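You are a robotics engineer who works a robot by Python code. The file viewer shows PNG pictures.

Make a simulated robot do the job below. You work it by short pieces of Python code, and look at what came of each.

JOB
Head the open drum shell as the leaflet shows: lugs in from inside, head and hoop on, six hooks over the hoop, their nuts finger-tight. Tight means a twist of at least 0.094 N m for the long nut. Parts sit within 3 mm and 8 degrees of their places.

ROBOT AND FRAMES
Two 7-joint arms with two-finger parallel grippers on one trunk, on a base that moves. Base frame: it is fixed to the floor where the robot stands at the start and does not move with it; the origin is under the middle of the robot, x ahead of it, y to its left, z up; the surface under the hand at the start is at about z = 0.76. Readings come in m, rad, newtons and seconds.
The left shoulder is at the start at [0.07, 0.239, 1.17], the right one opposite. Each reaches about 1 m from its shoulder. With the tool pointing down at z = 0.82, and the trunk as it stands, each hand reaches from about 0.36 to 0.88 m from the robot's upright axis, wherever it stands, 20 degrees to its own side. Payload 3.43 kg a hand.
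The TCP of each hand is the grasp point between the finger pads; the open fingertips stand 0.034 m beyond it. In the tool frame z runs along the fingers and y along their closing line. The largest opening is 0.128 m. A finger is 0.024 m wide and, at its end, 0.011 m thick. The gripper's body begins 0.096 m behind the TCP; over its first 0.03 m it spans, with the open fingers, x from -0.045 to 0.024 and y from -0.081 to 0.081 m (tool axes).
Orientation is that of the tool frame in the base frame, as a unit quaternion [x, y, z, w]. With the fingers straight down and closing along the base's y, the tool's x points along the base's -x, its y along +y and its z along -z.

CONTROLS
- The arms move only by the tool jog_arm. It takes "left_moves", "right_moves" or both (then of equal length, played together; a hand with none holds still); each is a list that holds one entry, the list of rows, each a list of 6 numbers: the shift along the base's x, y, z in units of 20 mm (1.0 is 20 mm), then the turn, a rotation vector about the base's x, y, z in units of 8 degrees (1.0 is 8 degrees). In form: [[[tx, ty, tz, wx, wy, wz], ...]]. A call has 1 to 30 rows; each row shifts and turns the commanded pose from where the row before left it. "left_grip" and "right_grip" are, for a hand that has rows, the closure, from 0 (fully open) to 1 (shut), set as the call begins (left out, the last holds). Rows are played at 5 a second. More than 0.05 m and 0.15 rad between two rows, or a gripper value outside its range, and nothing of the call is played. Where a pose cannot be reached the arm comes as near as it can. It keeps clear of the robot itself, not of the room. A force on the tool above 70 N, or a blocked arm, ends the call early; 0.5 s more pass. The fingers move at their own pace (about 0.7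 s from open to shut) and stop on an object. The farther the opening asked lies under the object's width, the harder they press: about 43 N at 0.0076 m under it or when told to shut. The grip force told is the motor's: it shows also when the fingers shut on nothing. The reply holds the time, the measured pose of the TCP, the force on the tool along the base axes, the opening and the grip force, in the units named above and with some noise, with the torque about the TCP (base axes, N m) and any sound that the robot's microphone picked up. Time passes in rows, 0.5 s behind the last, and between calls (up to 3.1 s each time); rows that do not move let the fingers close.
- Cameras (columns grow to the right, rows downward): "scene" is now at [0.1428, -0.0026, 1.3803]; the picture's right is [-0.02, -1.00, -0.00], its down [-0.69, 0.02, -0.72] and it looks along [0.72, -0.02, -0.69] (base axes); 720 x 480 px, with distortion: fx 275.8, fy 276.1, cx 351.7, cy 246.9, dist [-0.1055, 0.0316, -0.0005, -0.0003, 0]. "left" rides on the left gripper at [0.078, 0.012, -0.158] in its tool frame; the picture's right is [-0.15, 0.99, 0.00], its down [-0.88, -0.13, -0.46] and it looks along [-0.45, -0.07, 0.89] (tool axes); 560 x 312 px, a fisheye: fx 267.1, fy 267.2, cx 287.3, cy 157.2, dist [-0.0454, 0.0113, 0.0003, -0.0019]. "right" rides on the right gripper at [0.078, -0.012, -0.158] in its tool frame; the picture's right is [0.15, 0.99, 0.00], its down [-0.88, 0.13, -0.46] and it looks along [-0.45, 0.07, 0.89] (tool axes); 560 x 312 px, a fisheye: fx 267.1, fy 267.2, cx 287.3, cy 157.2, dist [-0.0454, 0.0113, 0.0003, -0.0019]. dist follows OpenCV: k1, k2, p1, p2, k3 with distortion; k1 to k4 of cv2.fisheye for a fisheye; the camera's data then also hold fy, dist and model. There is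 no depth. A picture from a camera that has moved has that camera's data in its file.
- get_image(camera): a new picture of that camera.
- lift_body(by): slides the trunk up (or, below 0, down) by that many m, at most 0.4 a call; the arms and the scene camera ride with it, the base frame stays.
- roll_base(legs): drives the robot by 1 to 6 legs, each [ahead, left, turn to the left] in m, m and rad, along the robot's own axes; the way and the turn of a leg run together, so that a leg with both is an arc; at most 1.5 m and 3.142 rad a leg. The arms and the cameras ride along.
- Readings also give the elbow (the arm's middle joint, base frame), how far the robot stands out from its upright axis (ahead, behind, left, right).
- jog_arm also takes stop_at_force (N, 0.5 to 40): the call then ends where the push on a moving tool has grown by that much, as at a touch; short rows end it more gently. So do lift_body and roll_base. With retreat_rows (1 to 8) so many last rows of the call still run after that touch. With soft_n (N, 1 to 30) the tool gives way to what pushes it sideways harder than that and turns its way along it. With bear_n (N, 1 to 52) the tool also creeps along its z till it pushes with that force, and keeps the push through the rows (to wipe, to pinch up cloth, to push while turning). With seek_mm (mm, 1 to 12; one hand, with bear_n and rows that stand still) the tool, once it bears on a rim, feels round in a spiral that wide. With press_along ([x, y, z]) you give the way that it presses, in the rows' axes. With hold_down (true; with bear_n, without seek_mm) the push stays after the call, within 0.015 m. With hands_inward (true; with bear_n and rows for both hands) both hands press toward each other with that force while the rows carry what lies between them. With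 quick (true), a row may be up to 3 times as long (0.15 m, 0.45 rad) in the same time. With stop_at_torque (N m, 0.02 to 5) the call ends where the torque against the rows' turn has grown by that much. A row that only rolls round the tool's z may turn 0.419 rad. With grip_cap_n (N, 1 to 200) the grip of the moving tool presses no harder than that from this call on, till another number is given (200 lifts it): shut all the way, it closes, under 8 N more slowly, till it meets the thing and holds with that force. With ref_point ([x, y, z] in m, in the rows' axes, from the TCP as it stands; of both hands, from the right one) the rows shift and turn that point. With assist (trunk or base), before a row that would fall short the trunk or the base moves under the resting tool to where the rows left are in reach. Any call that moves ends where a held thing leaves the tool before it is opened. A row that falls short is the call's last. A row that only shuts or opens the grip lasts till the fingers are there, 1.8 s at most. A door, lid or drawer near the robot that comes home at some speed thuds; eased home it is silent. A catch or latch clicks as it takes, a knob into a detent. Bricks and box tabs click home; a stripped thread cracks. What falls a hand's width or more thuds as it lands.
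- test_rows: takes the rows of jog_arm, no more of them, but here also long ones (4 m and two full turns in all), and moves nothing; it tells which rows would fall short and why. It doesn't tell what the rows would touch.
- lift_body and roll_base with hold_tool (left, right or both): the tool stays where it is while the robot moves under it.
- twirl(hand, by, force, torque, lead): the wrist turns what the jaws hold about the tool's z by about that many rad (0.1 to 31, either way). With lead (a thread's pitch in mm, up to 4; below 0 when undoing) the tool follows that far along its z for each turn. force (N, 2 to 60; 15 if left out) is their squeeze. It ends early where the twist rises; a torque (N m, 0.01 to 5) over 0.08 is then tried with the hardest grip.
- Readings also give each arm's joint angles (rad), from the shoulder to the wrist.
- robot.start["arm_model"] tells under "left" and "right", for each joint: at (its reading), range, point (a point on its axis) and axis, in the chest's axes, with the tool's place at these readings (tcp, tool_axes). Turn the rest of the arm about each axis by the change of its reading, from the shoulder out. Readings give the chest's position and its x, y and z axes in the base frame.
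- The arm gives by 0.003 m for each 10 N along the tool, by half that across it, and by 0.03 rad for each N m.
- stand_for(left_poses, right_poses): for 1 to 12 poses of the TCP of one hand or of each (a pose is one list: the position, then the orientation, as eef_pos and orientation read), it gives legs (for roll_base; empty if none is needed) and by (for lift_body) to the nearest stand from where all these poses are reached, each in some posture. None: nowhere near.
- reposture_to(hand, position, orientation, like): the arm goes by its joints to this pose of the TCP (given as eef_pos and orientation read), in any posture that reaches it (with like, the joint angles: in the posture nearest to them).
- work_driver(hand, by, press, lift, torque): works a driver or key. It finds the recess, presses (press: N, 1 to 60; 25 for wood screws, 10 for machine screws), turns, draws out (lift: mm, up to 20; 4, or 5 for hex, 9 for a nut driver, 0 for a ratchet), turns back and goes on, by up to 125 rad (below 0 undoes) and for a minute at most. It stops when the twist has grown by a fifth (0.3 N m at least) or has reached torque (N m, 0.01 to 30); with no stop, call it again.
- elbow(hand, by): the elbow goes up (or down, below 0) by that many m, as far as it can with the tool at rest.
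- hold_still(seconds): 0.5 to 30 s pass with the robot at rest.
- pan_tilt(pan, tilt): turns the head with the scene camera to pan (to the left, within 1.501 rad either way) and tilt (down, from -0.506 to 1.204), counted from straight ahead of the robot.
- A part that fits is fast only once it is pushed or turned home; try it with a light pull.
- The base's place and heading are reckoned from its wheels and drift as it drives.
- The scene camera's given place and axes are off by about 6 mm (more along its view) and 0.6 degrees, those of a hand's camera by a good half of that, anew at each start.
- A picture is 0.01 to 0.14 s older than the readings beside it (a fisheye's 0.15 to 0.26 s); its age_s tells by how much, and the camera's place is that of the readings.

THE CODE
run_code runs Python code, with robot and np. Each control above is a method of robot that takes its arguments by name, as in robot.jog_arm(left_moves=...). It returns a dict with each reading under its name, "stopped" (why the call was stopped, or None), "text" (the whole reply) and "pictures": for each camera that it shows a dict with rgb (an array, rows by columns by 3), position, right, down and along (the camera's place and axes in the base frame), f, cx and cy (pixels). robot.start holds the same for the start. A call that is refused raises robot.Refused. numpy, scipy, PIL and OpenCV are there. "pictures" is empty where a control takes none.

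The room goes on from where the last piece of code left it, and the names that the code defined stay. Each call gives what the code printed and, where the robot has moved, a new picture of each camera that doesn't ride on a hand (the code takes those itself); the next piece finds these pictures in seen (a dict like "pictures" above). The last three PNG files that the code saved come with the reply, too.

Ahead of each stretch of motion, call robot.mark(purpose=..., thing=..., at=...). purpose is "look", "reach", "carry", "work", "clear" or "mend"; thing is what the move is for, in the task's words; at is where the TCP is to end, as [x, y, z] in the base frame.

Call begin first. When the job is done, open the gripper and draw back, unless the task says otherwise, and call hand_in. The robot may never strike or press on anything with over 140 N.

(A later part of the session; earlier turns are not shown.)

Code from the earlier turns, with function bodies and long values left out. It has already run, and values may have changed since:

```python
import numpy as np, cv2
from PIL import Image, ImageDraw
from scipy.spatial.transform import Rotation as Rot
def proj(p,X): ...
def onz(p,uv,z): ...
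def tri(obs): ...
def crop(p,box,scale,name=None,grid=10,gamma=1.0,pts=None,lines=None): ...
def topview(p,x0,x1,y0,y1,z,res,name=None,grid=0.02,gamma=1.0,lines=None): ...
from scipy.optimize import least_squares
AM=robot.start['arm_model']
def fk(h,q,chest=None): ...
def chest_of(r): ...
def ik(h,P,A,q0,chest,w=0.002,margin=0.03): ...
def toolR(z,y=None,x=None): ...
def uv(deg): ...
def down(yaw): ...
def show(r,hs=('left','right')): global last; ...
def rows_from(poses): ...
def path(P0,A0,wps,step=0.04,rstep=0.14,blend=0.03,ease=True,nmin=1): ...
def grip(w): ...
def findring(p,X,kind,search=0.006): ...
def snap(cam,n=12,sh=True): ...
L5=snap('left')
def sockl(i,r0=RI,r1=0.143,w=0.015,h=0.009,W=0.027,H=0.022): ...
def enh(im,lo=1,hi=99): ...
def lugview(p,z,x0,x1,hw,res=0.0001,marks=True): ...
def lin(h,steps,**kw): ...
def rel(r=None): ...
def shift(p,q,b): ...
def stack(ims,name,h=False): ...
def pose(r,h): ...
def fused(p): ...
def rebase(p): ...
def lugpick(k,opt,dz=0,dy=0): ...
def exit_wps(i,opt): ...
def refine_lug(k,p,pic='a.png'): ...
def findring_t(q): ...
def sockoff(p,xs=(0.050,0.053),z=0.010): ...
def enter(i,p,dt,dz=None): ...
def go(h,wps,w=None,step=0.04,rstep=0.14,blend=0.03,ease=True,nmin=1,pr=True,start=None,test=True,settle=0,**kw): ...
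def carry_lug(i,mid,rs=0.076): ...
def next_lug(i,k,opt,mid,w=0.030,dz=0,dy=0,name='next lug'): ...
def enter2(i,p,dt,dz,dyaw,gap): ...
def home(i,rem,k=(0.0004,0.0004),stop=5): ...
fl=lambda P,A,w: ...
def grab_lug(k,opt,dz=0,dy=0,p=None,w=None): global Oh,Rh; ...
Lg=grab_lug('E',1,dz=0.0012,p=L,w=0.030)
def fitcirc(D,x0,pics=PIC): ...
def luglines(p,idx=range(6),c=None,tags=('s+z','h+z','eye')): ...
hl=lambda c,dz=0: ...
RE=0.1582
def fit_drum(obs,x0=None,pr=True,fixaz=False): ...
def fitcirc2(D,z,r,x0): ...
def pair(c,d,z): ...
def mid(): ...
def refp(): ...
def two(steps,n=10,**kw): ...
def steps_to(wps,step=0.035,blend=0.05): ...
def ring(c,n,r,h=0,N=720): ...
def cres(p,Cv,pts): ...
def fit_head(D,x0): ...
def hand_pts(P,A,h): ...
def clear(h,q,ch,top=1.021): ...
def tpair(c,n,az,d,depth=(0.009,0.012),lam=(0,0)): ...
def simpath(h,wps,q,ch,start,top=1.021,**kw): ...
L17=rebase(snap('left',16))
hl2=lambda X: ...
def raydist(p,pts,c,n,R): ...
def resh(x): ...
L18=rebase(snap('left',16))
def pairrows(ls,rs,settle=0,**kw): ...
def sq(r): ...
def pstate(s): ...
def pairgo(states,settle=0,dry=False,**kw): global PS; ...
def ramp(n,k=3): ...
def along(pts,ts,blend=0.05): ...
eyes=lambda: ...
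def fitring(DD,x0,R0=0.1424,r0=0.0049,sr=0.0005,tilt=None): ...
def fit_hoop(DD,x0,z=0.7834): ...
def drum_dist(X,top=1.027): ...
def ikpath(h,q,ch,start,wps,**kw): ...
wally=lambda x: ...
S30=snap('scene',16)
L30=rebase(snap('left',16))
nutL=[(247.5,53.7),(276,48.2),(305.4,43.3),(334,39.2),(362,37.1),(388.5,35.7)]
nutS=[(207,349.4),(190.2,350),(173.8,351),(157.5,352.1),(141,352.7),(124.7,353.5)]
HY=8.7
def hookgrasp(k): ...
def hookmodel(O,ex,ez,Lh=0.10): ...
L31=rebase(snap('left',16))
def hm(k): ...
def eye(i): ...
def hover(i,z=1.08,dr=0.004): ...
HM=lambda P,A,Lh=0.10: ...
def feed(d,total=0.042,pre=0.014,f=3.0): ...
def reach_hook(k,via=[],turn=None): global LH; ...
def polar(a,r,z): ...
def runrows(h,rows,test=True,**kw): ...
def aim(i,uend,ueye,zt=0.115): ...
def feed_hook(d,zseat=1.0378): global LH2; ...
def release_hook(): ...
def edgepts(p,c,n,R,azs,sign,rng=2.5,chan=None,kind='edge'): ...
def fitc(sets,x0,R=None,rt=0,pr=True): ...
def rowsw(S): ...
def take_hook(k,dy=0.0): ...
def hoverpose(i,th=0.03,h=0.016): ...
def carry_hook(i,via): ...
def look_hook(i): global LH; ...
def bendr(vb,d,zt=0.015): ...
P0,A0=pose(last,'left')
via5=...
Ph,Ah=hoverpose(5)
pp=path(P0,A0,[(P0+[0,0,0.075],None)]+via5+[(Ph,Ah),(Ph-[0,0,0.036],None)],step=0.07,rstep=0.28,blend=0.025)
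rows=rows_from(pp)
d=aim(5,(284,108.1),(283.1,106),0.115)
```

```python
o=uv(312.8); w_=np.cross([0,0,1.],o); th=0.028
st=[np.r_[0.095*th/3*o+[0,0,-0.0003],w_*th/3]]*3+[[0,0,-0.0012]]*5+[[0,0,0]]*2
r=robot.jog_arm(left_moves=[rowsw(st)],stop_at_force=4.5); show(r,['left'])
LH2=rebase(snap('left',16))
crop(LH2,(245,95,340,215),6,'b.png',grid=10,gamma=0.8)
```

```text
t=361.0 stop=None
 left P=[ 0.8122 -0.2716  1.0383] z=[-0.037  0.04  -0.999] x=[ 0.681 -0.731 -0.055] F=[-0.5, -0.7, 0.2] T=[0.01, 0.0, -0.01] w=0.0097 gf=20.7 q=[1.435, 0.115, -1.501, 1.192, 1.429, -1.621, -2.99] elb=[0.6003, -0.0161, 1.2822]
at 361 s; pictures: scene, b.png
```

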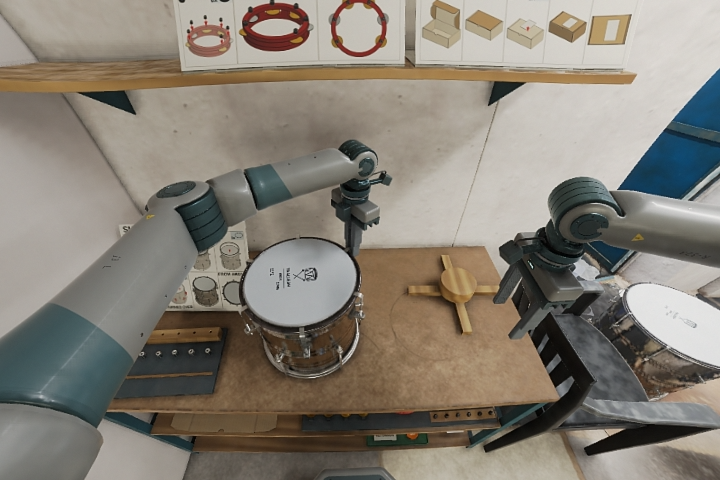

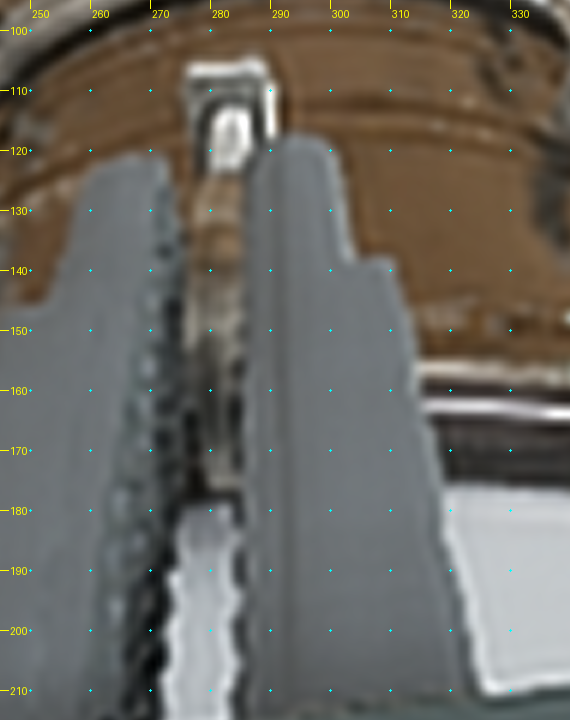

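```python
stack([crop(L5,(95,120,370,230),4.6,grid=10,gamma=0.55),crop(Lg,(330,0,480,200),4,grid=10,gamma=0.55).rotate(90,expand=True)],'a.png')
crop(LH2,(0,0,560,312),2.3,'b.png',grid=0,gamma=0.8)
stack([crop(L17,(0,20,110,90),10,grid=10,gamma=0.8),crop(L18,(0,20,110,90),10,grid=10,gamma=0.8)],'c.png')
```

```text
at 361 s; pictures: a.png, b.png, c.png
```

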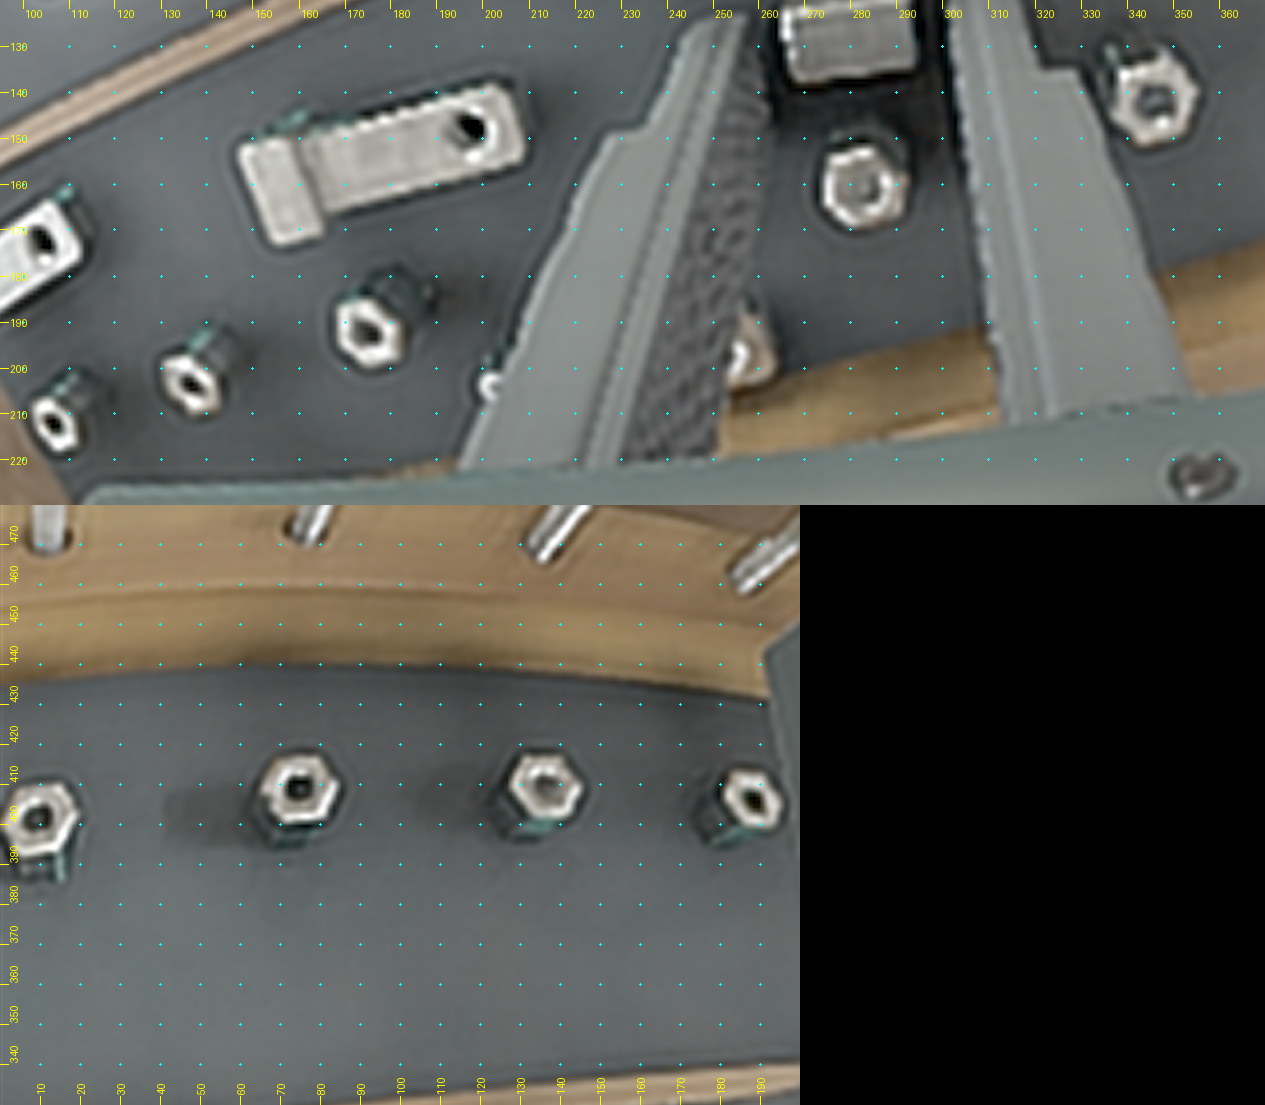

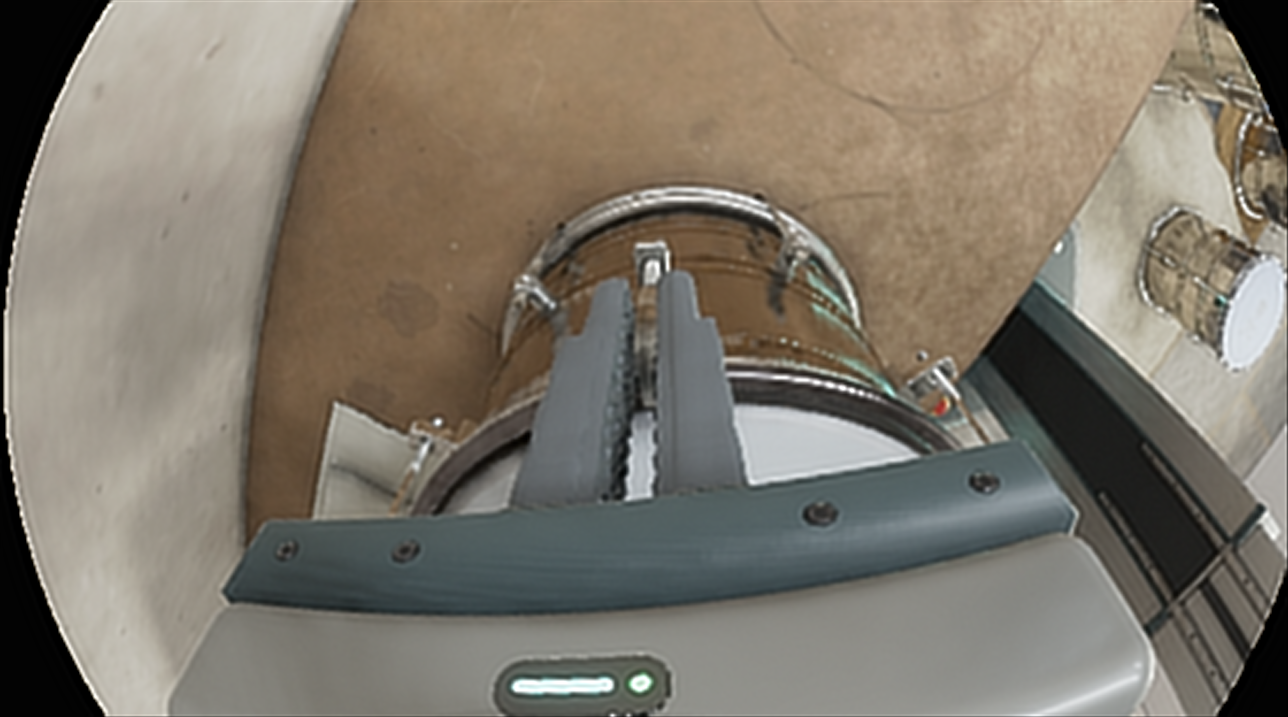

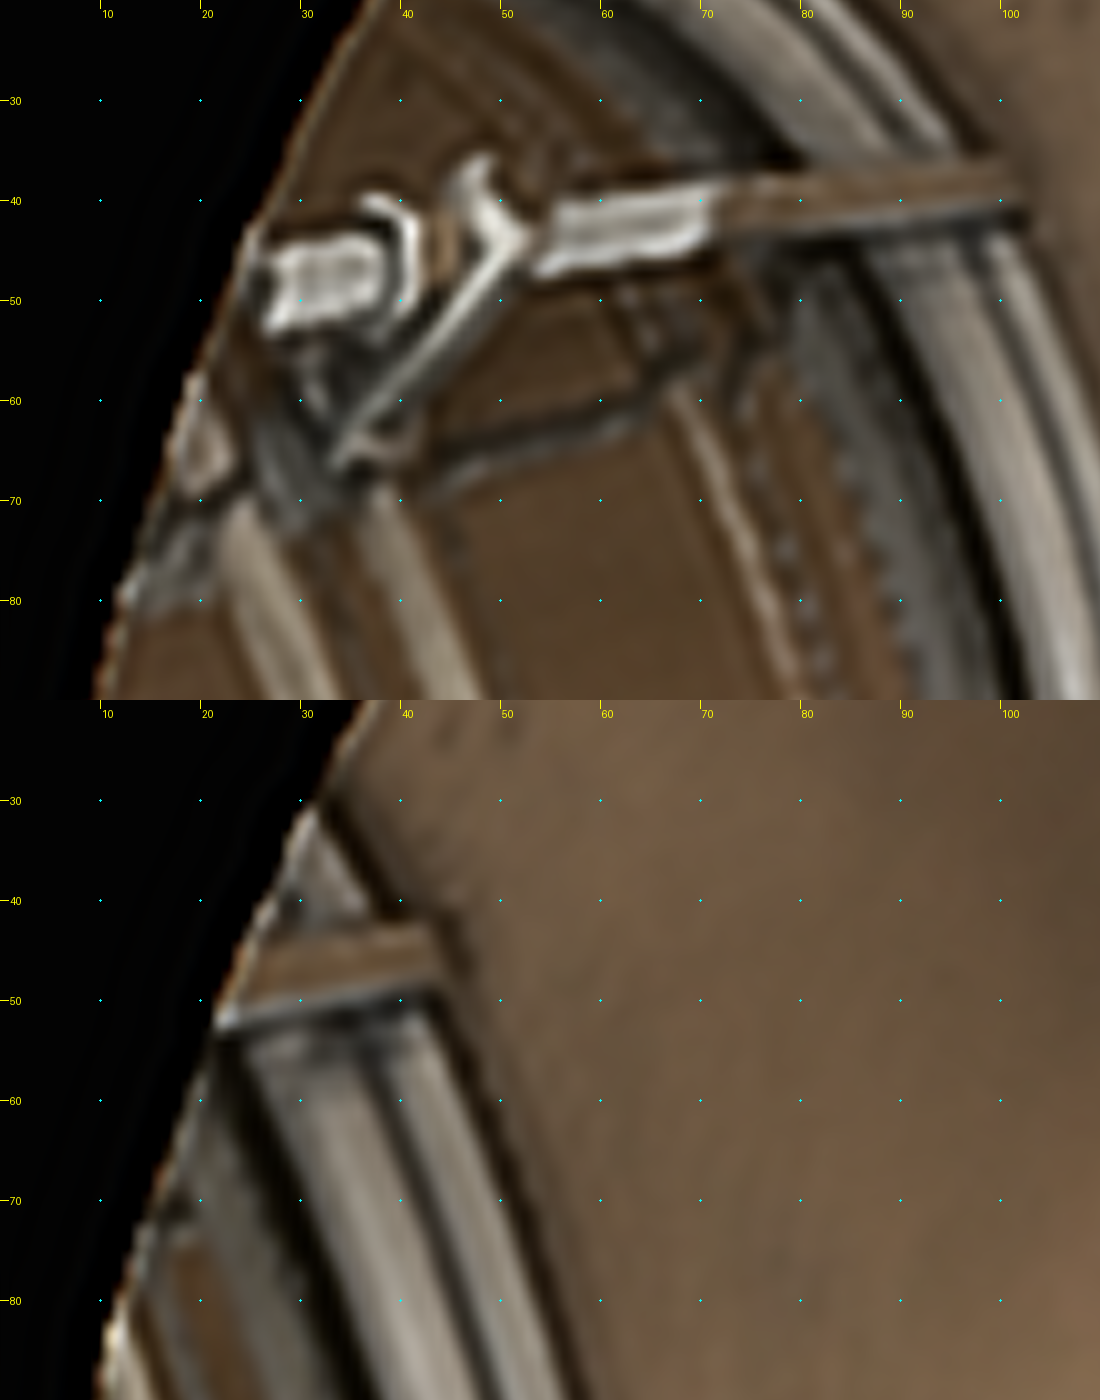

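```python
def nutmodel(c,ztop,h,af,rot):
    R=af/np.sqrt(3); V=[np.r_[c[:2],0]+R*uv(rot+30+60*k) for k in range(7)]
    return [[v+[0,0,ztop] for v in V],[v+[0,0,ztop-h] for v in V]]+[[v+[0,0,ztop],v+[0,0,ztop-h]] for v in V[:6]]
for p,ut,ub in((L5,(175.3,192.2),(182.8,184.3)),(L5,(136.5,203.5),(143,196.5)),(L5,(106.7,212),(111.8,205.8)),(Lg,(405.8,188.5),(399.5,180)),(Lg,(409.3,136.3),(401.7,129.5))):
    T=onz(p,ut,0.785)[0]; hs=np.arange(0.005,0.03,0.0002); e=[np.linalg.norm(proj(p,T-[0,0,h])[0]-ub) for h in hs]; print(T,'h %.4f err %.1f'%(hs[np.argmin(e)],min(e)))
ims=[]
for p,u_ in ((L5,(282.8,160.3)),(L5,(345.8,142)),(L5,(175.3,192.2)),(Lg,(409,74.5)),(Lg,(409.3,136.3)),(Lg,(405.8,188.5))):
    T=onz(p,u_,0.785)[0]; im=topview(p,T[0]-0.02,T[0]+0.02,T[1]-0.02,T[1]+0.02,0.785,0.0001,grid=0,gamma=0.6); dr=ImageDraw.Draw(im)
    for r_ in (65,75): dr.ellipse([200-r_,200-r_,200+r_,200+r_],outline='red')
    ims.append(im); print(T)
stack(ims[:3],'t1.png',h=True); stack(ims[3:],'t2.png',h=True); stack([Image.open('t1.png'),Image.open('t2.png')],'a.png')
import os; os.remove('t1.png'); os.remove('t2.png')
```

```text
[0.5752 0.2365 0.785 ] h 0.0168 err 1.4
[0.582  0.1866 0.785 ] h 0.0144 err 0.3
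[0.5886 0.137  0.785 ] h 0.0124 err 0.5
[0.593  0.1387 0.785 ] h 0.0152 err 0.7
[0.5851 0.1888 0.785 ] h 0.0158 err 0.5
[0.5613 0.336  0.785 ]
[0.5547 0.3861 0.785 ]
[0.5752 0.2365 0.785 ]
[0.5772 0.2385 0.785 ]
[0.5851 0.1888 0.785 ]
[0.593  0.1387 0.785 ]
at 361 s; pictures: a.png
```

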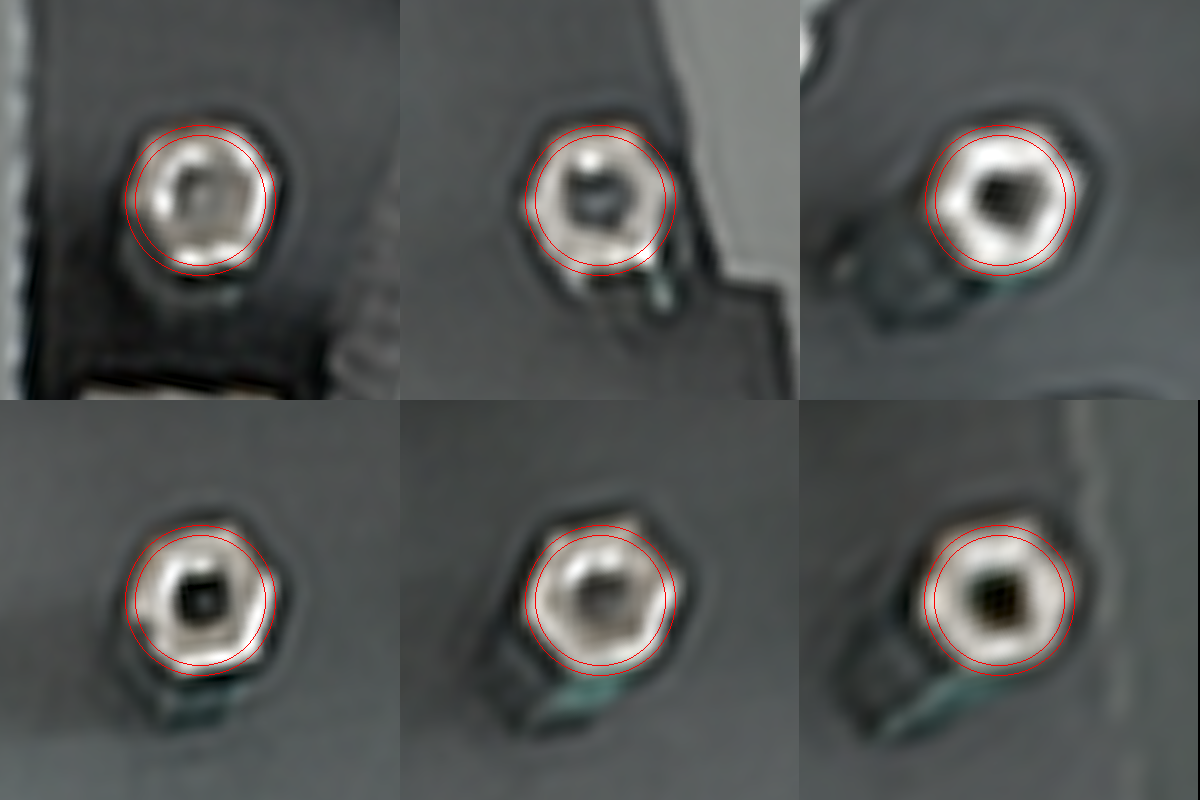

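```python
print(AM['right']['range']); print(AM['right']['at'],np.round(AM['right']['point'],3).tolist(),np.round(AM['right']['axis'],2).tolist(),AM['right']['tcp'])
def side(N,wa,th,up=True,tip=0.006,drop=0.0):
    """tool pose with the nut's axis point N on the pad's upper edge; wa = azimuth of the wrist seen from the nut"""
    z=-uv(wa)*np.cos(np.radians(th))-np.array([0,0,np.sin(np.radians(th))]); A=toolR(z,x=[0,0,1.] if up else [0,0,-1.]); upv=A[:,0]*(1 if up else -1)
    return np.array(N)-0.012*upv-(0.034-tip)*z,A
qR=np.array(last['right_joint angles']); c0,C0=chest_of(last); PR0=pose(last,'right')
rg=np.array(AM['right']['range'])
def scan(az,ch,th,up,turn):
    N=polar(az,RE,0.92); P,A=side(N,az,th,up)
    q=qR; Pm=P+0.05*uv(az)+[0,0,0.1]
    for Pq,Aq in path(*PR0,[(Pm,('yaw',turn)),(P,A)],rstep=0.1): q,e=ik('right',Pq,Aq,q,ch)
    if e>1e-3: return None
    res={0:q}
    for s in(1,-1):
        qq=q
        for f in range(5,70,5):
            q2,e=ik('right',*side(N,az+s*f,th,up),qq,ch)
            if e>1e-3 or np.abs(q2-qq).max()>0.35: break
            qq=q2; res[s*f]=qq
    lo,hi=min(res),max(res); el=[fk('right',res[k],ch)[2][3] for k in(lo,0,hi)]
    return lo,hi,np.round(res[lo],2),np.round(res[hi],2),np.round(el,2).tolist()
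for bx,by,cz in((0.135,-0.323,1.33),(0.135,-0.323,1.15),(0.0,-0.25,1.25)):
    print('base',bx,by,cz)
    for az in (193,223,253,283,313):
        for up in(True,False):
            turn=((az-276+180)%360-180) if up else (az+180-276)
            for tn in ([turn] if up else [turn,turn-360]):
                o=scan(az,(np.array([bx,by,cz]),C0),15,up,tn)
                if o: print(az,'up' if up else 'down',tn,*o)
```

```text
[[-1.15192, 2.96706], [-0.40143, 2.56563], [-2.56563, 2.56563], [0.03491, 2.51327], [-2.86234, 2.86234], [-2.00713, 2.00713], [-3.00197, 3.00197]]
[1.88269, 0.57317, -1.45403, 1.96681, -1.21807, 1.72613, -1.70449] [[0.065, -0.163, 0.001], [0.065, -0.239, 0.001], [0.167, -0.309, 0.034], [0.422, -0.444, 0.122], [0.466, -0.344, 0.15], [0.496, -0.12, 0.186], [0.497, -0.12, 0.131]] [[0.0, -1.0, 0.0], [0.31, -0.0, -0.95], [0.8, -0.54, 0.26], [-0.37, -0.1, 0.92], [0.13, 0.98, 0.16], [-0.99, 0.13, -0.01], [0.01, -0.0, -1.0]] [0.4983, -0.1202, -0.0504]
base 0.135 -0.323 1.33
223 up -53 -15 65 [-0.58 -0.37 -0.23  2.19 -2.69  0.54 -0.93] [ 0.22  0.24 -0.31  1.67 -1.55  1.52 -1.31] [[0.02, -0.41, 0.98], [0.06, -0.47, 0.94], [0.35, -0.63, 0.93]]
223 down -233 -15 65 [-0.58 -0.37 -0.23  2.19 -2.68  0.54  2.21] [ 0.22  0.24 -0.31  1.67 -1.55  1.52  1.83] [[0.02, -0.41, 0.98], [0.06, -0.47, 0.94], [0.35, -0.63, 0.93]]
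253 up -23 -50 60 [-0.41 -0.32 -0.15  2.15 -2.83  0.56 -0.68] [ 1.4   0.26 -2.54  1.   -2.83 -1.41  0.66] [[0.08, -0.43, 0.95], [0.46, -0.84, 1.11], [0.64, -0.6, 1.23]]
253 down 157 -20 60 [ 0.08  0.63 -0.76  2.08 -2.82  0.37 -2.95] [ 1.4   0.26 -2.54  1.   -2.83 -1.41 -2.48] [[0.3, -0.78, 0.97], [0.46, -0.84, 1.11], [0.64, -0.6, 1.23]]
253 down -203 -50 65 [-0.41 -0.36 -0.12  2.15 -2.78  0.58  2.38] [ 0.74  0.2  -0.6   0.9  -1.36  1.95  1.36] [[0.08, -0.41, 0.95], [0.27, -0.67, 0.92], [0.53, -0.59, 1.03]]
283 up 7 -65 25 [ 0.9   0.69 -1.8   1.99 -0.7  -0.9  -1.36] [ 0.99  0.22 -1.12  0.49 -0.9   1.77 -2.01] [[0.52, -0.77, 1.11], [0.51, -0.72, 1.06], [0.59, -0.58, 1.11]]
283 down 187 -55 25 [ 0.19  0.56 -0.73  1.94 -2.78  0.38 -2.95] [ 1.25  0.17 -2.44  0.49 -2.83 -1.68 -2.33] [[0.34, -0.75, 0.97], [0.61, -0.7, 1.22], [0.62, -0.56, 1.17]]
283 down -173 -35 25 [ 0.54  0.74 -1.08  1.75 -1.26  0.23  2.04] [ 0.98  0.21 -1.06  0.49 -0.96  1.78  1.14] [[0.43, -0.8, 1.05], [0.51, -0.72, 1.05], [0.59, -0.58, 1.11]]
base 0.135 -0.323 1.15
253 up -23 -20 0 [ 0.42  0.74 -0.83  2.46 -2.83  0.81  0.56] [ 0.88  0.97 -1.28  2.26 -2.25  0.28  0.21] [[0.41, -0.81, 0.86], [0.47, -0.87, 0.99], [0.47, -0.87, 0.99]]
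253 down 157 -20 0 [ 0.42  0.74 -0.83  2.46 -2.83  0.81 -2.58] [ 0.86  0.97 -1.25  2.26 -2.21  0.3  -2.97] [[0.41, -0.81, 0.86], [0.47, -0.87, 0.98], [0.47, -0.87, 0.98]]
253 down -203 -20 65 [ 1.54  0.78 -2.23  2.46 -0.53 -0.94  1.86] [ 1.15  0.52 -1.28  1.31 -0.63  1.56  1.54] [[0.57, -0.8, 1.12], [0.53, -0.85, 1.11], [0.6, -0.7, 1.0]]
283 up 7 -30 40 [ 0.94  0.9  -1.24  2.02 -1.57  0.29 -0.43] [ 1.21  0.24 -1.15  0.68 -0.79  1.98 -1.77] [[0.5, -0.85, 0.99], [0.53, -0.77, 0.95], [0.63, -0.59, 1.02]]
283 down 187 -60 40 [ 0.38  0.53 -0.64  2.33 -2.83  0.94 -2.72] [ 1.58  0.15 -2.51  0.68 -2.83 -1.86 -2.25] [[0.41, -0.74, 0.81], [0.61, -0.75, 1.18], [0.65, -0.55, 1.13]]
283 down -173 -30 40 [ 1.28  0.92 -1.68  2.02 -1.14  0.04  2.38] [ 1.25  0.25 -1.28  0.68 -0.69  1.95  1.34] [[0.52, -0.85, 1.06], [0.55, -0.79, 0.99], [0.63, -0.59, 1.03]]
base 0.0 -0.25 1.25
223 up -53 -15 20 [-0.15 -0.19 -0.1   2.26 -2.83  0.91 -0.48] [ 0.55  0.87 -1.04  2.03 -2.21  0.24 -0.04] [[0.05, -0.4, 0.83], [0.18, -0.68, 0.88], [0.29, -0.77, 1.01]]
223 down 127 0 25 [ 0.12  0.53 -0.56  2.2  -2.83  0.66 -2.91] [ 0.9   0.94 -1.48  1.97 -2.29  0.01 -2.97] [[0.18, -0.68, 0.88], [0.18, -0.68, 0.88], [0.34, -0.78, 1.08]]
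223 down -233 -65 30 [ 0.52  0.13 -1.25  1.94 -0.86 -1.98  1.28] [ 1.5   0.8  -2.31  1.91 -1.74 -0.46  2.97] [[0.31, -0.48, 0.88], [0.45, -0.7, 1.17], [0.43, -0.74, 1.21]]
253 up -23 -10 50 [ 0.71  0.91 -1.13  1.82 -1.2   0.2  -0.95] [ 1.08  0.34 -1.03  0.52 -0.89  1.84 -1.9 ] [[0.32, -0.78, 1.04], [0.32, -0.76, 1.02], [0.47, -0.56, 1.07]]
253 down 157 -35 50 [ 0.23  0.6  -0.57  2.07 -2.83  0.6  -2.8 ] [ 1.37  0.3  -2.41  0.52 -2.83 -1.74 -2.24] [[0.22, -0.7, 0.9], [0.39, -0.77, 1.15], [0.5, -0.54, 1.14]]
253 down -203 -50 50 [-0.01 -0.17  0.    2.14 -2.83  0.9   2.69] [ 1.01  0.28 -0.65  0.52 -1.22  1.94  1.3 ] [[0.11, -0.41, 0.83], [0.27, -0.69, 0.92], [0.46, -0.54, 1.05]]
283 up 7 -45 0 [ 0.79  0.81 -1.13  1.62 -1.15  0.22 -0.98] [ 1.07  0.37 -0.96  0.49 -0.85  1.59 -1.81] [[0.35, -0.75, 1.04], [0.47, -0.57, 1.07], [0.47, -0.57, 1.07]]
283 down 187 -45 0 [ 1.19  0.85 -1.75  1.62 -2.12 -0.19 -2.91] [ 1.35  0.34 -2.37  0.49 -2.69 -1.52 -2.14] [[0.4, -0.75, 1.13], [0.49, -0.56, 1.14], [0.49, -0.56, 1.14]]
283 down -173 -45 0 [ 0.8   0.81 -1.14  1.62 -1.13  0.22  2.15] [ 1.07  0.37 -0.97  0.49 -0.84  1.59  1.33] [[0.35, -0.75, 1.04], [0.47, -0.57, 1.07], [0.47, -0.57, 1.07]]
at 361 s; pictures: none, as the robot has not moved
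```

```python
def ike(h,P,A,ez,q0,chest,margin=0.03,we=0.3):
    rg=np.array(AM[h]['range']); lo=rg[:,0]+margin; hi=rg[:,1]-margin
    def res(q):
        p,a,pts,_=fk(h,q,chest); return np.r_[P-p,0.25*Rot.from_matrix(A@a.T).as_rotvec(),we*0.1*(pts[3][2]-ez),1e-4*(q-q0)]
    s=least_squares(res,np.clip(q0,lo+1e-4,hi-1e-4),bounds=(lo,hi)); return s.x,np.linalg.norm(s.fun[:6])
ch=chest_of(last); TH=10
N=polar(252.8,RE,0.915)
for ez in (0.92,0.97,1.05,1.25,1.32):
  for q0 in ([0.3,0.3,-0.4,1.8,-1.8,1.0,1.8],[1.4,0.5,-2.0,1.8,-2.0,-0.8,2.5]):
    o=[]
    q=np.array(q0)
    for wa in (253,):
        q,e=ike('right',*side(N,wa,TH,False),ez,q,ch); el=fk('right',q,ch)[2][3]
        if e<1e-3:
            print(ez,wa,np.round(q,2),np.round(el,2))
            for w2 in (223,293):
                q2=q
                for w3 in np.linspace(253,w2,8): q2,e=ik('right',*side(N,w3,TH,False),q2,ch)
                print('      ',w2,np.round(q2,2),np.round(fk('right',q2,ch)[2][3],2),'%.4f'%e)
```

```text
0.92 253 [-0.03  0.27 -0.2   1.84 -1.65  0.97  1.92] [ 0.26 -0.66  0.92]
       223 [-0.3  -0.02 -0.14  2.06 -2.22  0.65  2.16] [ 0.13 -0.55  0.92] 0.0000
       293 [ 0.43  0.31 -0.4   1.28 -1.32  1.6   1.58] [ 0.44 -0.65  0.97] 0.0000
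0.92 253 [ 0.82  0.83 -1.7   1.84 -2.12 -0.29  2.97] [ 0.48 -0.83  1.12]
       223 [-0.23  0.23 -0.38  2.06 -2.49  0.41  2.62] [ 0.17 -0.65  0.92] 0.0000
       293 [ 1.41  0.52 -2.54  1.67 -2.13 -0.78  2.97] [ 0.62 -0.71  1.25] 0.0982
0.97 253 [ 0.11  0.57 -0.59  1.84 -1.4   0.57  1.89] [ 0.31 -0.76  0.97]
       223 [-0.24  0.2  -0.34  2.06 -2.43  0.44  2.54] [ 0.16 -0.64  0.92] 0.0000
       293 [ 0.52  0.45 -0.71  1.28 -1.07  1.4   1.51] [ 0.46 -0.7   1.01] 0.0000
0.97 253 [ 0.82  0.83 -1.7   1.84 -2.12 -0.29  2.97] [ 0.48 -0.83  1.12]
       223 [-0.23  0.23 -0.38  2.06 -2.49  0.41  2.62] [ 0.17 -0.65  0.92] 0.0000
       293 [ 1.41  0.52 -2.54  1.67 -2.13 -0.78  2.97] [ 0.62 -0.71  1.25] 0.0982
1.05 253 [ 0.44  0.79 -1.15  1.84 -0.57  0.2   1.27] [ 0.4  -0.82  1.05]
       223 [ 0.12  0.63 -0.98  2.06 -0.7  -0.44  1.18] [ 0.31 -0.78  0.98] 0.0000
       293 [ 0.8   0.6  -1.31  1.28 -0.59  1.14  1.26] [ 0.52 -0.74  1.08] 0.0000
1.05 253 [ 0.83  0.83 -1.71  1.84 -2.12 -0.3   2.97] [ 0.48 -0.83  1.12]
       223 [-0.23  0.24 -0.38  2.06 -2.49  0.41  2.62] [ 0.17 -0.65  0.92] 0.0000
       293 [ 1.41  0.52 -2.54  1.67 -2.13 -0.78  2.97] [ 0.62 -0.71  1.25] 0.0982
1.25 253 [ 1.35  0.58 -2.54  1.84  1.59  0.86 -0.44] [ 0.6  -0.74  1.23]
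       223 [ 1.11  0.56 -2.33  2.06  2.19  1.26 -1.05] [ 0.57 -0.73  1.15] 0.0000
       293 [ 1.39  0.41 -2.54  1.28  0.58  1.14  0.49] [ 0.63 -0.67  1.24] 0.0002
1.25 253 [ 1.35  0.58 -2.54  1.84 -1.55 -0.86  2.7 ] [ 0.6  -0.74  1.23]
       223 [ 1.11  0.56 -2.33  2.06 -0.95 -1.26  2.09] [ 0.57 -0.73  1.15] 0.0000
       293 [ 1.41  0.52 -2.54  1.67 -2.13 -0.78  2.97] [ 0.62 -0.71  1.25] 0.0982
1.32 253 [ 1.35  0.58 -2.54  1.84  1.59  0.86 -0.44] [ 0.6  -0.74  1.23]
       223 [ 1.11  0.56 -2.33  2.06  2.19  1.26 -1.05] [ 0.57 -0.73  1.15] 0.0000
       293 [ 1.39  0.41 -2.54  1.28  0.58  1.14  0.49] [ 0.63 -0.67  1.24] 0.0002
1.32 253 [ 1.35  0.58 -2.54  1.84 -1.55 -0.86  2.7 ] [ 0.6  -0.74  1.23]
       223 [ 1.11  0.56 -2.33  2.06 -0.95 -1.26  2.09] [ 0.57 -0.73  1.15] 0.0000
       293 [ 1.41  0.52 -2.54  1.67 -2.13 -0.78  2.97] [ 0.62 -0.71  1.25] 0.0982
at 361 s; pictures: none, as the robot has not moved
```

```python
def pitchR(az,th): return toolR(uv(az)*np.cos(np.radians(th))-np.array([0,0,np.sin(np.radians(th))]),x=-uv(az)*np.sin(np.radians(th))-np.array([0,0,np.cos(np.radians(th))]))
PI_=np.array([0.62,-0.56,0.88]); AI_=pitchR(25,58)
q=qR
for Pq,Aq in path(*PR0,[(PI_,AI_)],rstep=0.1): q,e=ik('right',Pq,Aq,q,ch)
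print(np.round(q,2),np.round(fk('right',q,ch)[2][[3,5]],2),e)
for ez in (1.15,1.1,1.05,1.0,0.95,0.92):
    q,e=ike('right',PI_,AI_,ez,q,ch); print(ez,np.round(q,2),np.round(fk('right',q,ch)[2][3],2),'%.4f'%e)
NH=polar(252.8,0.215,0.916)
for k,(Pq,Aq) in enumerate(path(PI_,AI_,[side(NH,252.8,TH,False)],rstep=0.14)):
    q,e=ik('right',Pq,Aq,q,ch); print(np.round(q,2),np.round(fk('right',q,ch)[2][[3,5]],2).tolist(),'%.4f'%e)
NUT=np.array([tri([(L30,a),(S30,b)])[0] for a,b in zip(nutL,nutS)]); NUT[:,2]=0.785
ims=[topview(L31,n[0]-0.013,n[0]+0.013,n[1]-0.013,n[1]+0.013,0.785,0.0001,grid=0,gamma=0.7,lines=nutmodel(n,0.785,0.016,0.014,9)[:1]) for n in NUT[:5]]
stack(ims,'a.png',h=True)
```

```text
[ 0.97  1.14 -1.76  2.29 -2.83  0.97 -1.91] [[ 0.43 -0.91  1.21]
 [ 0.51 -0.61  1.08]] 0.00015610989145583293
1.15 [ 0.47  1.12 -1.14  2.29 -2.73  1.06 -2.2 ] [ 0.37 -0.92  1.15] 0.0000
1.1 [ 0.19  1.02 -0.77  2.29 -2.68  1.14 -2.41] [ 0.33 -0.9   1.1 ] 0.0000
1.05 [ 0.01  0.88 -0.49  2.29 -2.65  1.24 -2.61] [ 0.29 -0.87  1.05] 0.0000
1.0 [-0.09  0.7  -0.27  2.29 -2.64  1.35 -2.83] [ 0.25 -0.82  1.  ] 0.0000
0.95 [-0.12  0.57 -0.15  2.29 -2.65  1.43 -2.97] [ 0.24 -0.78  0.97] 0.0000
0.92 [-0.12  0.57 -0.15  2.29 -2.65  1.43 -2.97] [ 0.24 -0.78  0.97] 0.0001
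[-0.12  0.57 -0.15  2.29 -2.65  1.43 -2.97] [[0.24, -0.78, 0.97], [0.51, -0.61, 1.08]] 0.0001
[-0.13  0.61 -0.18  2.29 -2.61  1.34 -2.97] [[0.23, -0.8, 0.98], [0.5, -0.62, 1.08]] 0.0000
[-0.14  0.69 -0.25  2.28 -2.56  1.15 -2.97] [[0.24, -0.82, 1.0], [0.5, -0.62, 1.07]] 0.0000
[-0.12  0.78 -0.35  2.25 -2.52  0.95 -2.97] [[0.25, -0.85, 1.02], [0.5, -0.62, 1.05]] 0.0000
[-0.07  0.87 -0.48  2.22 -2.49  0.74 -2.97] [[0.27, -0.87, 1.04], [0.5, -0.63, 1.04]] 0.0000
[ 0.02  0.94 -0.64  2.17 -2.47  0.53 -2.97] [[0.29, -0.89, 1.07], [0.5, -0.63, 1.03]] 0.0001
[ 0.16  1.   -0.85  2.12 -2.47  0.33 -2.97] [[0.32, -0.89, 1.09], [0.51, -0.63, 1.01]] 0.0001
[ 0.32  1.02 -1.08  2.06 -2.47  0.13 -2.97] [[0.35, -0.89, 1.1], [0.52, -0.62, 0.99]] 0.0001
[ 0.49  1.01 -1.3   1.99 -2.49 -0.05 -2.97] [[0.39, -0.89, 1.11], [0.53, -0.62, 0.98]] 0.0000
[ 0.63  0.98 -1.48  1.91 -2.52 -0.23 -2.96] [[0.42, -0.87, 1.12], [0.55, -0.61, 0.96]] 0.0000
[ 0.68  0.95 -1.54  1.88 -2.55 -0.3  -2.94] [[0.43, -0.87, 1.12], [0.56, -0.6, 0.95]] 0.0000
at 361 s; pictures: a.png
```

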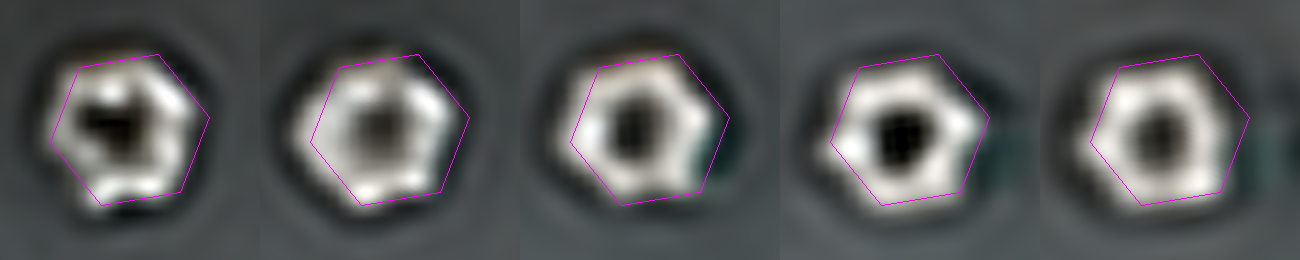

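```python
PI_=np.array([0.64,-0.50,0.875])
for rho in (40,60):
    AI_=pitchR(55,55)@Rot.from_rotvec([0,0,-np.radians(rho)]).as_matrix()
    Amid=down(190)
    q=qR; wpR=[([0.61,-0.555,1.0],Amid),(PI_,AI_)]
    for Pq,Aq in path(*PR0,wpR,rstep=0.1): q,e=ik('right',Pq,Aq,q,ch)
    print(rho,np.round(q,2),np.round(fk('right',q,ch)[2][[3,5]],2).tolist(),e,np.round(AI_[:,0],2))
    for ez in (1.15,1.05,1.0,0.95,0.92):
        q,e=ike('right',PI_,AI_,ez,q,ch); print(ez,np.round(q,2),np.round(fk('right',q,ch)[2][3],2),'%.4f'%e)
    for k,(Pq,Aq) in enumerate(path(PI_,AI_,[side(NH,252.8,TH,False)],rstep=0.25)):
        q,e=ik('right',Pq,Aq,q,ch); print('   ',np.round(q,2),np.round(fk('right',q,ch)[2][[3,5]],2).tolist(),'%.4f'%e)
```

```text
40 [ 0.68  1.08 -1.31  2.14 -2.38  0.76  2.76] [[0.41, -0.9, 1.16], [0.56, -0.61, 1.07]] 0.00017510575423202636 [ 0.17 -0.88 -0.44]
1.15 [ 0.62  1.07 -1.22  2.14 -2.37  0.79  2.72] [ 0.41 -0.9   1.15] 0.0000
1.05 [ 0.17  0.86 -0.58  2.14 -2.29  1.08  2.37] [ 0.33 -0.86  1.05] 0.0000
1.0 [ 0.05  0.69 -0.35  2.14 -2.3   1.25  2.21] [ 0.3  -0.81  1.  ] 0.0000
0.95 [-0.01  0.47 -0.12  2.14 -2.36  1.46  2.  ] [ 0.27 -0.74  0.95] 0.0000
0.92 [-0.02  0.25  0.06  2.14 -2.44  1.64  1.81] [ 0.26 -0.66  0.92] 0.0000
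    [-0.02  0.25  0.06  2.14 -2.44  1.64  1.81] [[0.26, -0.66, 0.92], [0.56, -0.61, 1.07]] 0.0000
    [-0.02  0.22  0.11  2.11 -2.34  1.63  1.82] [[0.26, -0.65, 0.92], [0.56, -0.62, 1.06]] 0.0000
    [-0.03  0.15  0.17  2.06 -2.17  1.59  1.84] [[0.25, -0.62, 0.91], [0.57, -0.62, 1.04]] 0.0000
    [-0.05  0.07  0.23  1.99 -2.01  1.55  1.84] [[0.24, -0.59, 0.91], [0.56, -0.62, 1.0]] 0.0000
    [-0.06 -0.01  0.27  1.91 -1.86  1.52  1.82] [[0.23, -0.56, 0.91], [0.56, -0.61, 0.97]] 0.0000
    [-0.07 -0.05  0.28  1.88 -1.8   1.5   1.82] [[0.23, -0.54, 0.91], [0.56, -0.6, 0.95]] 0.0000
60 [ 0.71  1.08 -1.34  2.14 -2.39  0.75  2.43] [[0.42, -0.9, 1.16], [0.56, -0.61, 1.07]] 2.5439791880717937e-06 [ 0.47 -0.83 -0.29]
1.15 [ 0.62  1.07 -1.22  2.14 -2.37  0.79  2.37] [ 0.41 -0.9   1.15] 0.0000
1.05 [ 0.17  0.86 -0.58  2.14 -2.29  1.08  2.02] [ 0.33 -0.86  1.05] 0.0000
1.0 [ 0.05  0.69 -0.35  2.14 -2.3   1.25  1.86] [ 0.3  -0.81  1.  ] 0.0000
0.95 [-0.01  0.47 -0.12  2.14 -2.36  1.46  1.66] [ 0.27 -0.74  0.95] 0.0000
0.92 [-0.02  0.25  0.06  2.14 -2.44  1.64  1.46] [ 0.26 -0.66  0.92] 0.0000
    [-0.02  0.25  0.06  2.14 -2.44  1.64  1.46] [[0.26, -0.66, 0.92], [0.56, -0.61, 1.07]] 0.0000
    [-0.01  0.22  0.1   2.11 -2.36  1.65  1.5 ] [[0.26, -0.65, 0.92], [0.57, -0.62, 1.06]] 0.0000
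    [-0.01  0.15  0.17  2.06 -2.22  1.66  1.58] [[0.26, -0.62, 0.91], [0.57, -0.62, 1.05]] 0.0000
    [-0.01  0.08  0.23  2.01 -2.1   1.65  1.64] [[0.26, -0.59, 0.91], [0.57, -0.63, 1.02]] 0.0000
    [-0.02 -0.    0.29  1.95 -1.99  1.64  1.71] [[0.25, -0.56, 0.91], [0.57, -0.62, 1.0]] 0.0000
    [-0.03 -0.08  0.34  1.9  -1.89  1.61  1.77] [[0.24, -0.53, 0.91], [0.56, -0.61, 0.96]] 0.0000
    [-0.04 -0.12  0.36  1.88 -1.85  1.6   1.79] [[0.23, -0.51, 0.91], [0.56, -0.6, 0.95]] 0.0000
at 361 s; pictures: none, as the robot has not moved
```

```python
def halve(tr):
    while len(tr)>30:
        tr=[list(np.r_[np.array(a[:3])+b[:3],(Rot.from_rotvec(np.radians(8)*np.array(b[3:]))*Rot.from_rotvec(np.radians(8)*np.array(a[3:]))).as_rotvec()/np.radians(8)]) for a,b in zip(tr[::2],(tr+[[0.]*6])[1::2])]
    return [[float(v) for v in x] for x in tr]
def run2(a,b,lw=None,rw=None,dry=False,**kw):
    n=max(len(a),len(b)); a=a+[[0.]*6]*(n-len(a)); b=b+[[0.]*6]*(n-len(b))
    t=robot.test_rows(left_moves=[halve(a)],right_moves=[halve(b)])['text']
    if dry or t.strip()!='every row is in reach':
        print(n,t)
        if not dry: raise Exception('not in reach')
        return None
    if lw is not None: kw['left_grip']=grip(lw)
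    if rw is not None: kw['right_grip']=grip(rw)
    nch=int(np.ceil(n/30)); sz=int(np.ceil(n/nch))
    for j in range(0,n,sz):
        r=robot.jog_arm(left_moves=[a[j:j+sz]],right_moves=[b[j:j+sz]],**kw)
        if r['stopped']: break
    show(r); return r
def plan(h,wps,settle=0,**kw): return rows_from(path(*pose(last,h),wps,**kw))+[[0.]*6]*settle
NY=99
AI_=pitchR(55,55)@Rot.from_rotvec([0,0,-np.radians(60)]).as_matrix()
P0=release_hook()
Pn=np.r_[NUT[0][:2],0.785-0.006+0.034]
robot.mark(purpose='reach',thing='nut',at=[float(v) for v in Pn])
a=plan('left',[(P0+[0.005,-0.005,0.05],down(132.8)),([0.73,-0.12,1.09],down(245)),([0.66,0.03,1.09],down(0)),([0.60,0.15,1.04],down(90)),(Pn+[0,0,0.025],down(NY))],settle=2,step=0.04,rstep=0.148)
b=plan('right',[([0.61,-0.555,1.0],down(190)),(PI_,AI_)],step=0.02,rstep=0.11)
print(len(a),len(b))
r=run2(a,b,rw=0.03)
```

```text
47 28
t=372.9 stop=None
 left P=[0.5922 0.1414 0.8353] z=[-0.002  0.001 -1.   ] x=[ 0.15  -0.989 -0.002] F=[1.8, -0.2, -0.8] T=[0.01, 0.0, -0.02] w=0.0326 gf=0.1 q=[0.836, 1.079, -1.309, 1.782, 1.145, -1.26, 2.346] elb=[0.3138, 0.301, 1.1901]
 right P=[ 0.639  -0.4977  0.8757] z=[ 0.326  0.471 -0.82 ] x=[ 0.477 -0.83  -0.287] F=[-1.0, -0.2, 0.3] T=[0.0, -0.02, 0.0] w=0.0297 gf=0.1 q=[0.691, 1.077, -1.323, 2.145, -2.396, 0.756, 2.419] elb=[0.4154, -0.898, 1.1612]
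at 373 s; pictures: scene
```

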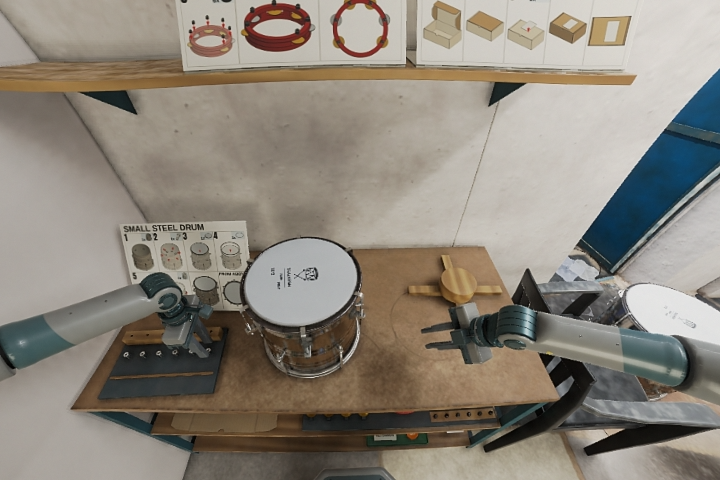

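```python
robot.mark(purpose='reach',thing='nut',at=[float(v) for v in side(NH,252.8,TH,False)[0]])
r=robot.elbow(hand='right',by=-0.17); show(r); print(r['text'][:150])
LN=rebase(snap('left',16)); P,A=fused(LN)
u_,sc_,Y=findring(LN,NUT[0],'nut'); print(u_,sc_,Y,NUT[0])
crop(LN,(220,60,380,200),6,'b.png',grid=10,gamma=0.7,lines=nutmodel(Y,0.785,0.016,0.014,9)+fl(P,A,last['left_gripper_width']))
S=snap('scene',16); crop(S,(220,220,380,380),6,'a.png',grid=0)
```

```text
t=375.3 stop=None
 left P=[0.5948 0.1408 0.837 ] z=[ 0.003  0.003 -1.   ] x=[ 0.152 -0.988 -0.003] F=[0.0, -0.5, 0.0] T=[-0.07, 0.02, -0.02] w=0.0326 gf=0.1 q=[0.836, 1.075, -1.309, 1.778, 1.147, -1.262, 2.346] elb=[0.3181, 0.3006, 1.1864]
 right P=[ 0.639  -0.4974  0.8761] z=[ 0.325  0.472 -0.82 ] x=[ 0.477 -0.83  -0.289] F=[-0.1, 0.1, 1.0] T=[0.01, 0.02, 0.02] w=0.0297 gf=0.0 q=[0.042, 0.674, -0.323, 2.143, -2.306, 1.272, 1.84] elb=[0.2963, -0.8087, 0.9966]
clock: 375.3
left_eef_pos: [0.5948, 0.1408, 0.8355]
left_orientation: [0.759, -0.651, 0.0, -0.002]
left_ft_force: [0.0, -0.5, 0.0]
left_ft_torque: [-0
[282.4422 129.8515] 0.8552677035331726 [0.5936 0.1443 0.785 ] [0.5946 0.1409 0.785 ]
at 375 s; pictures: scene, b.png, a.png
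```

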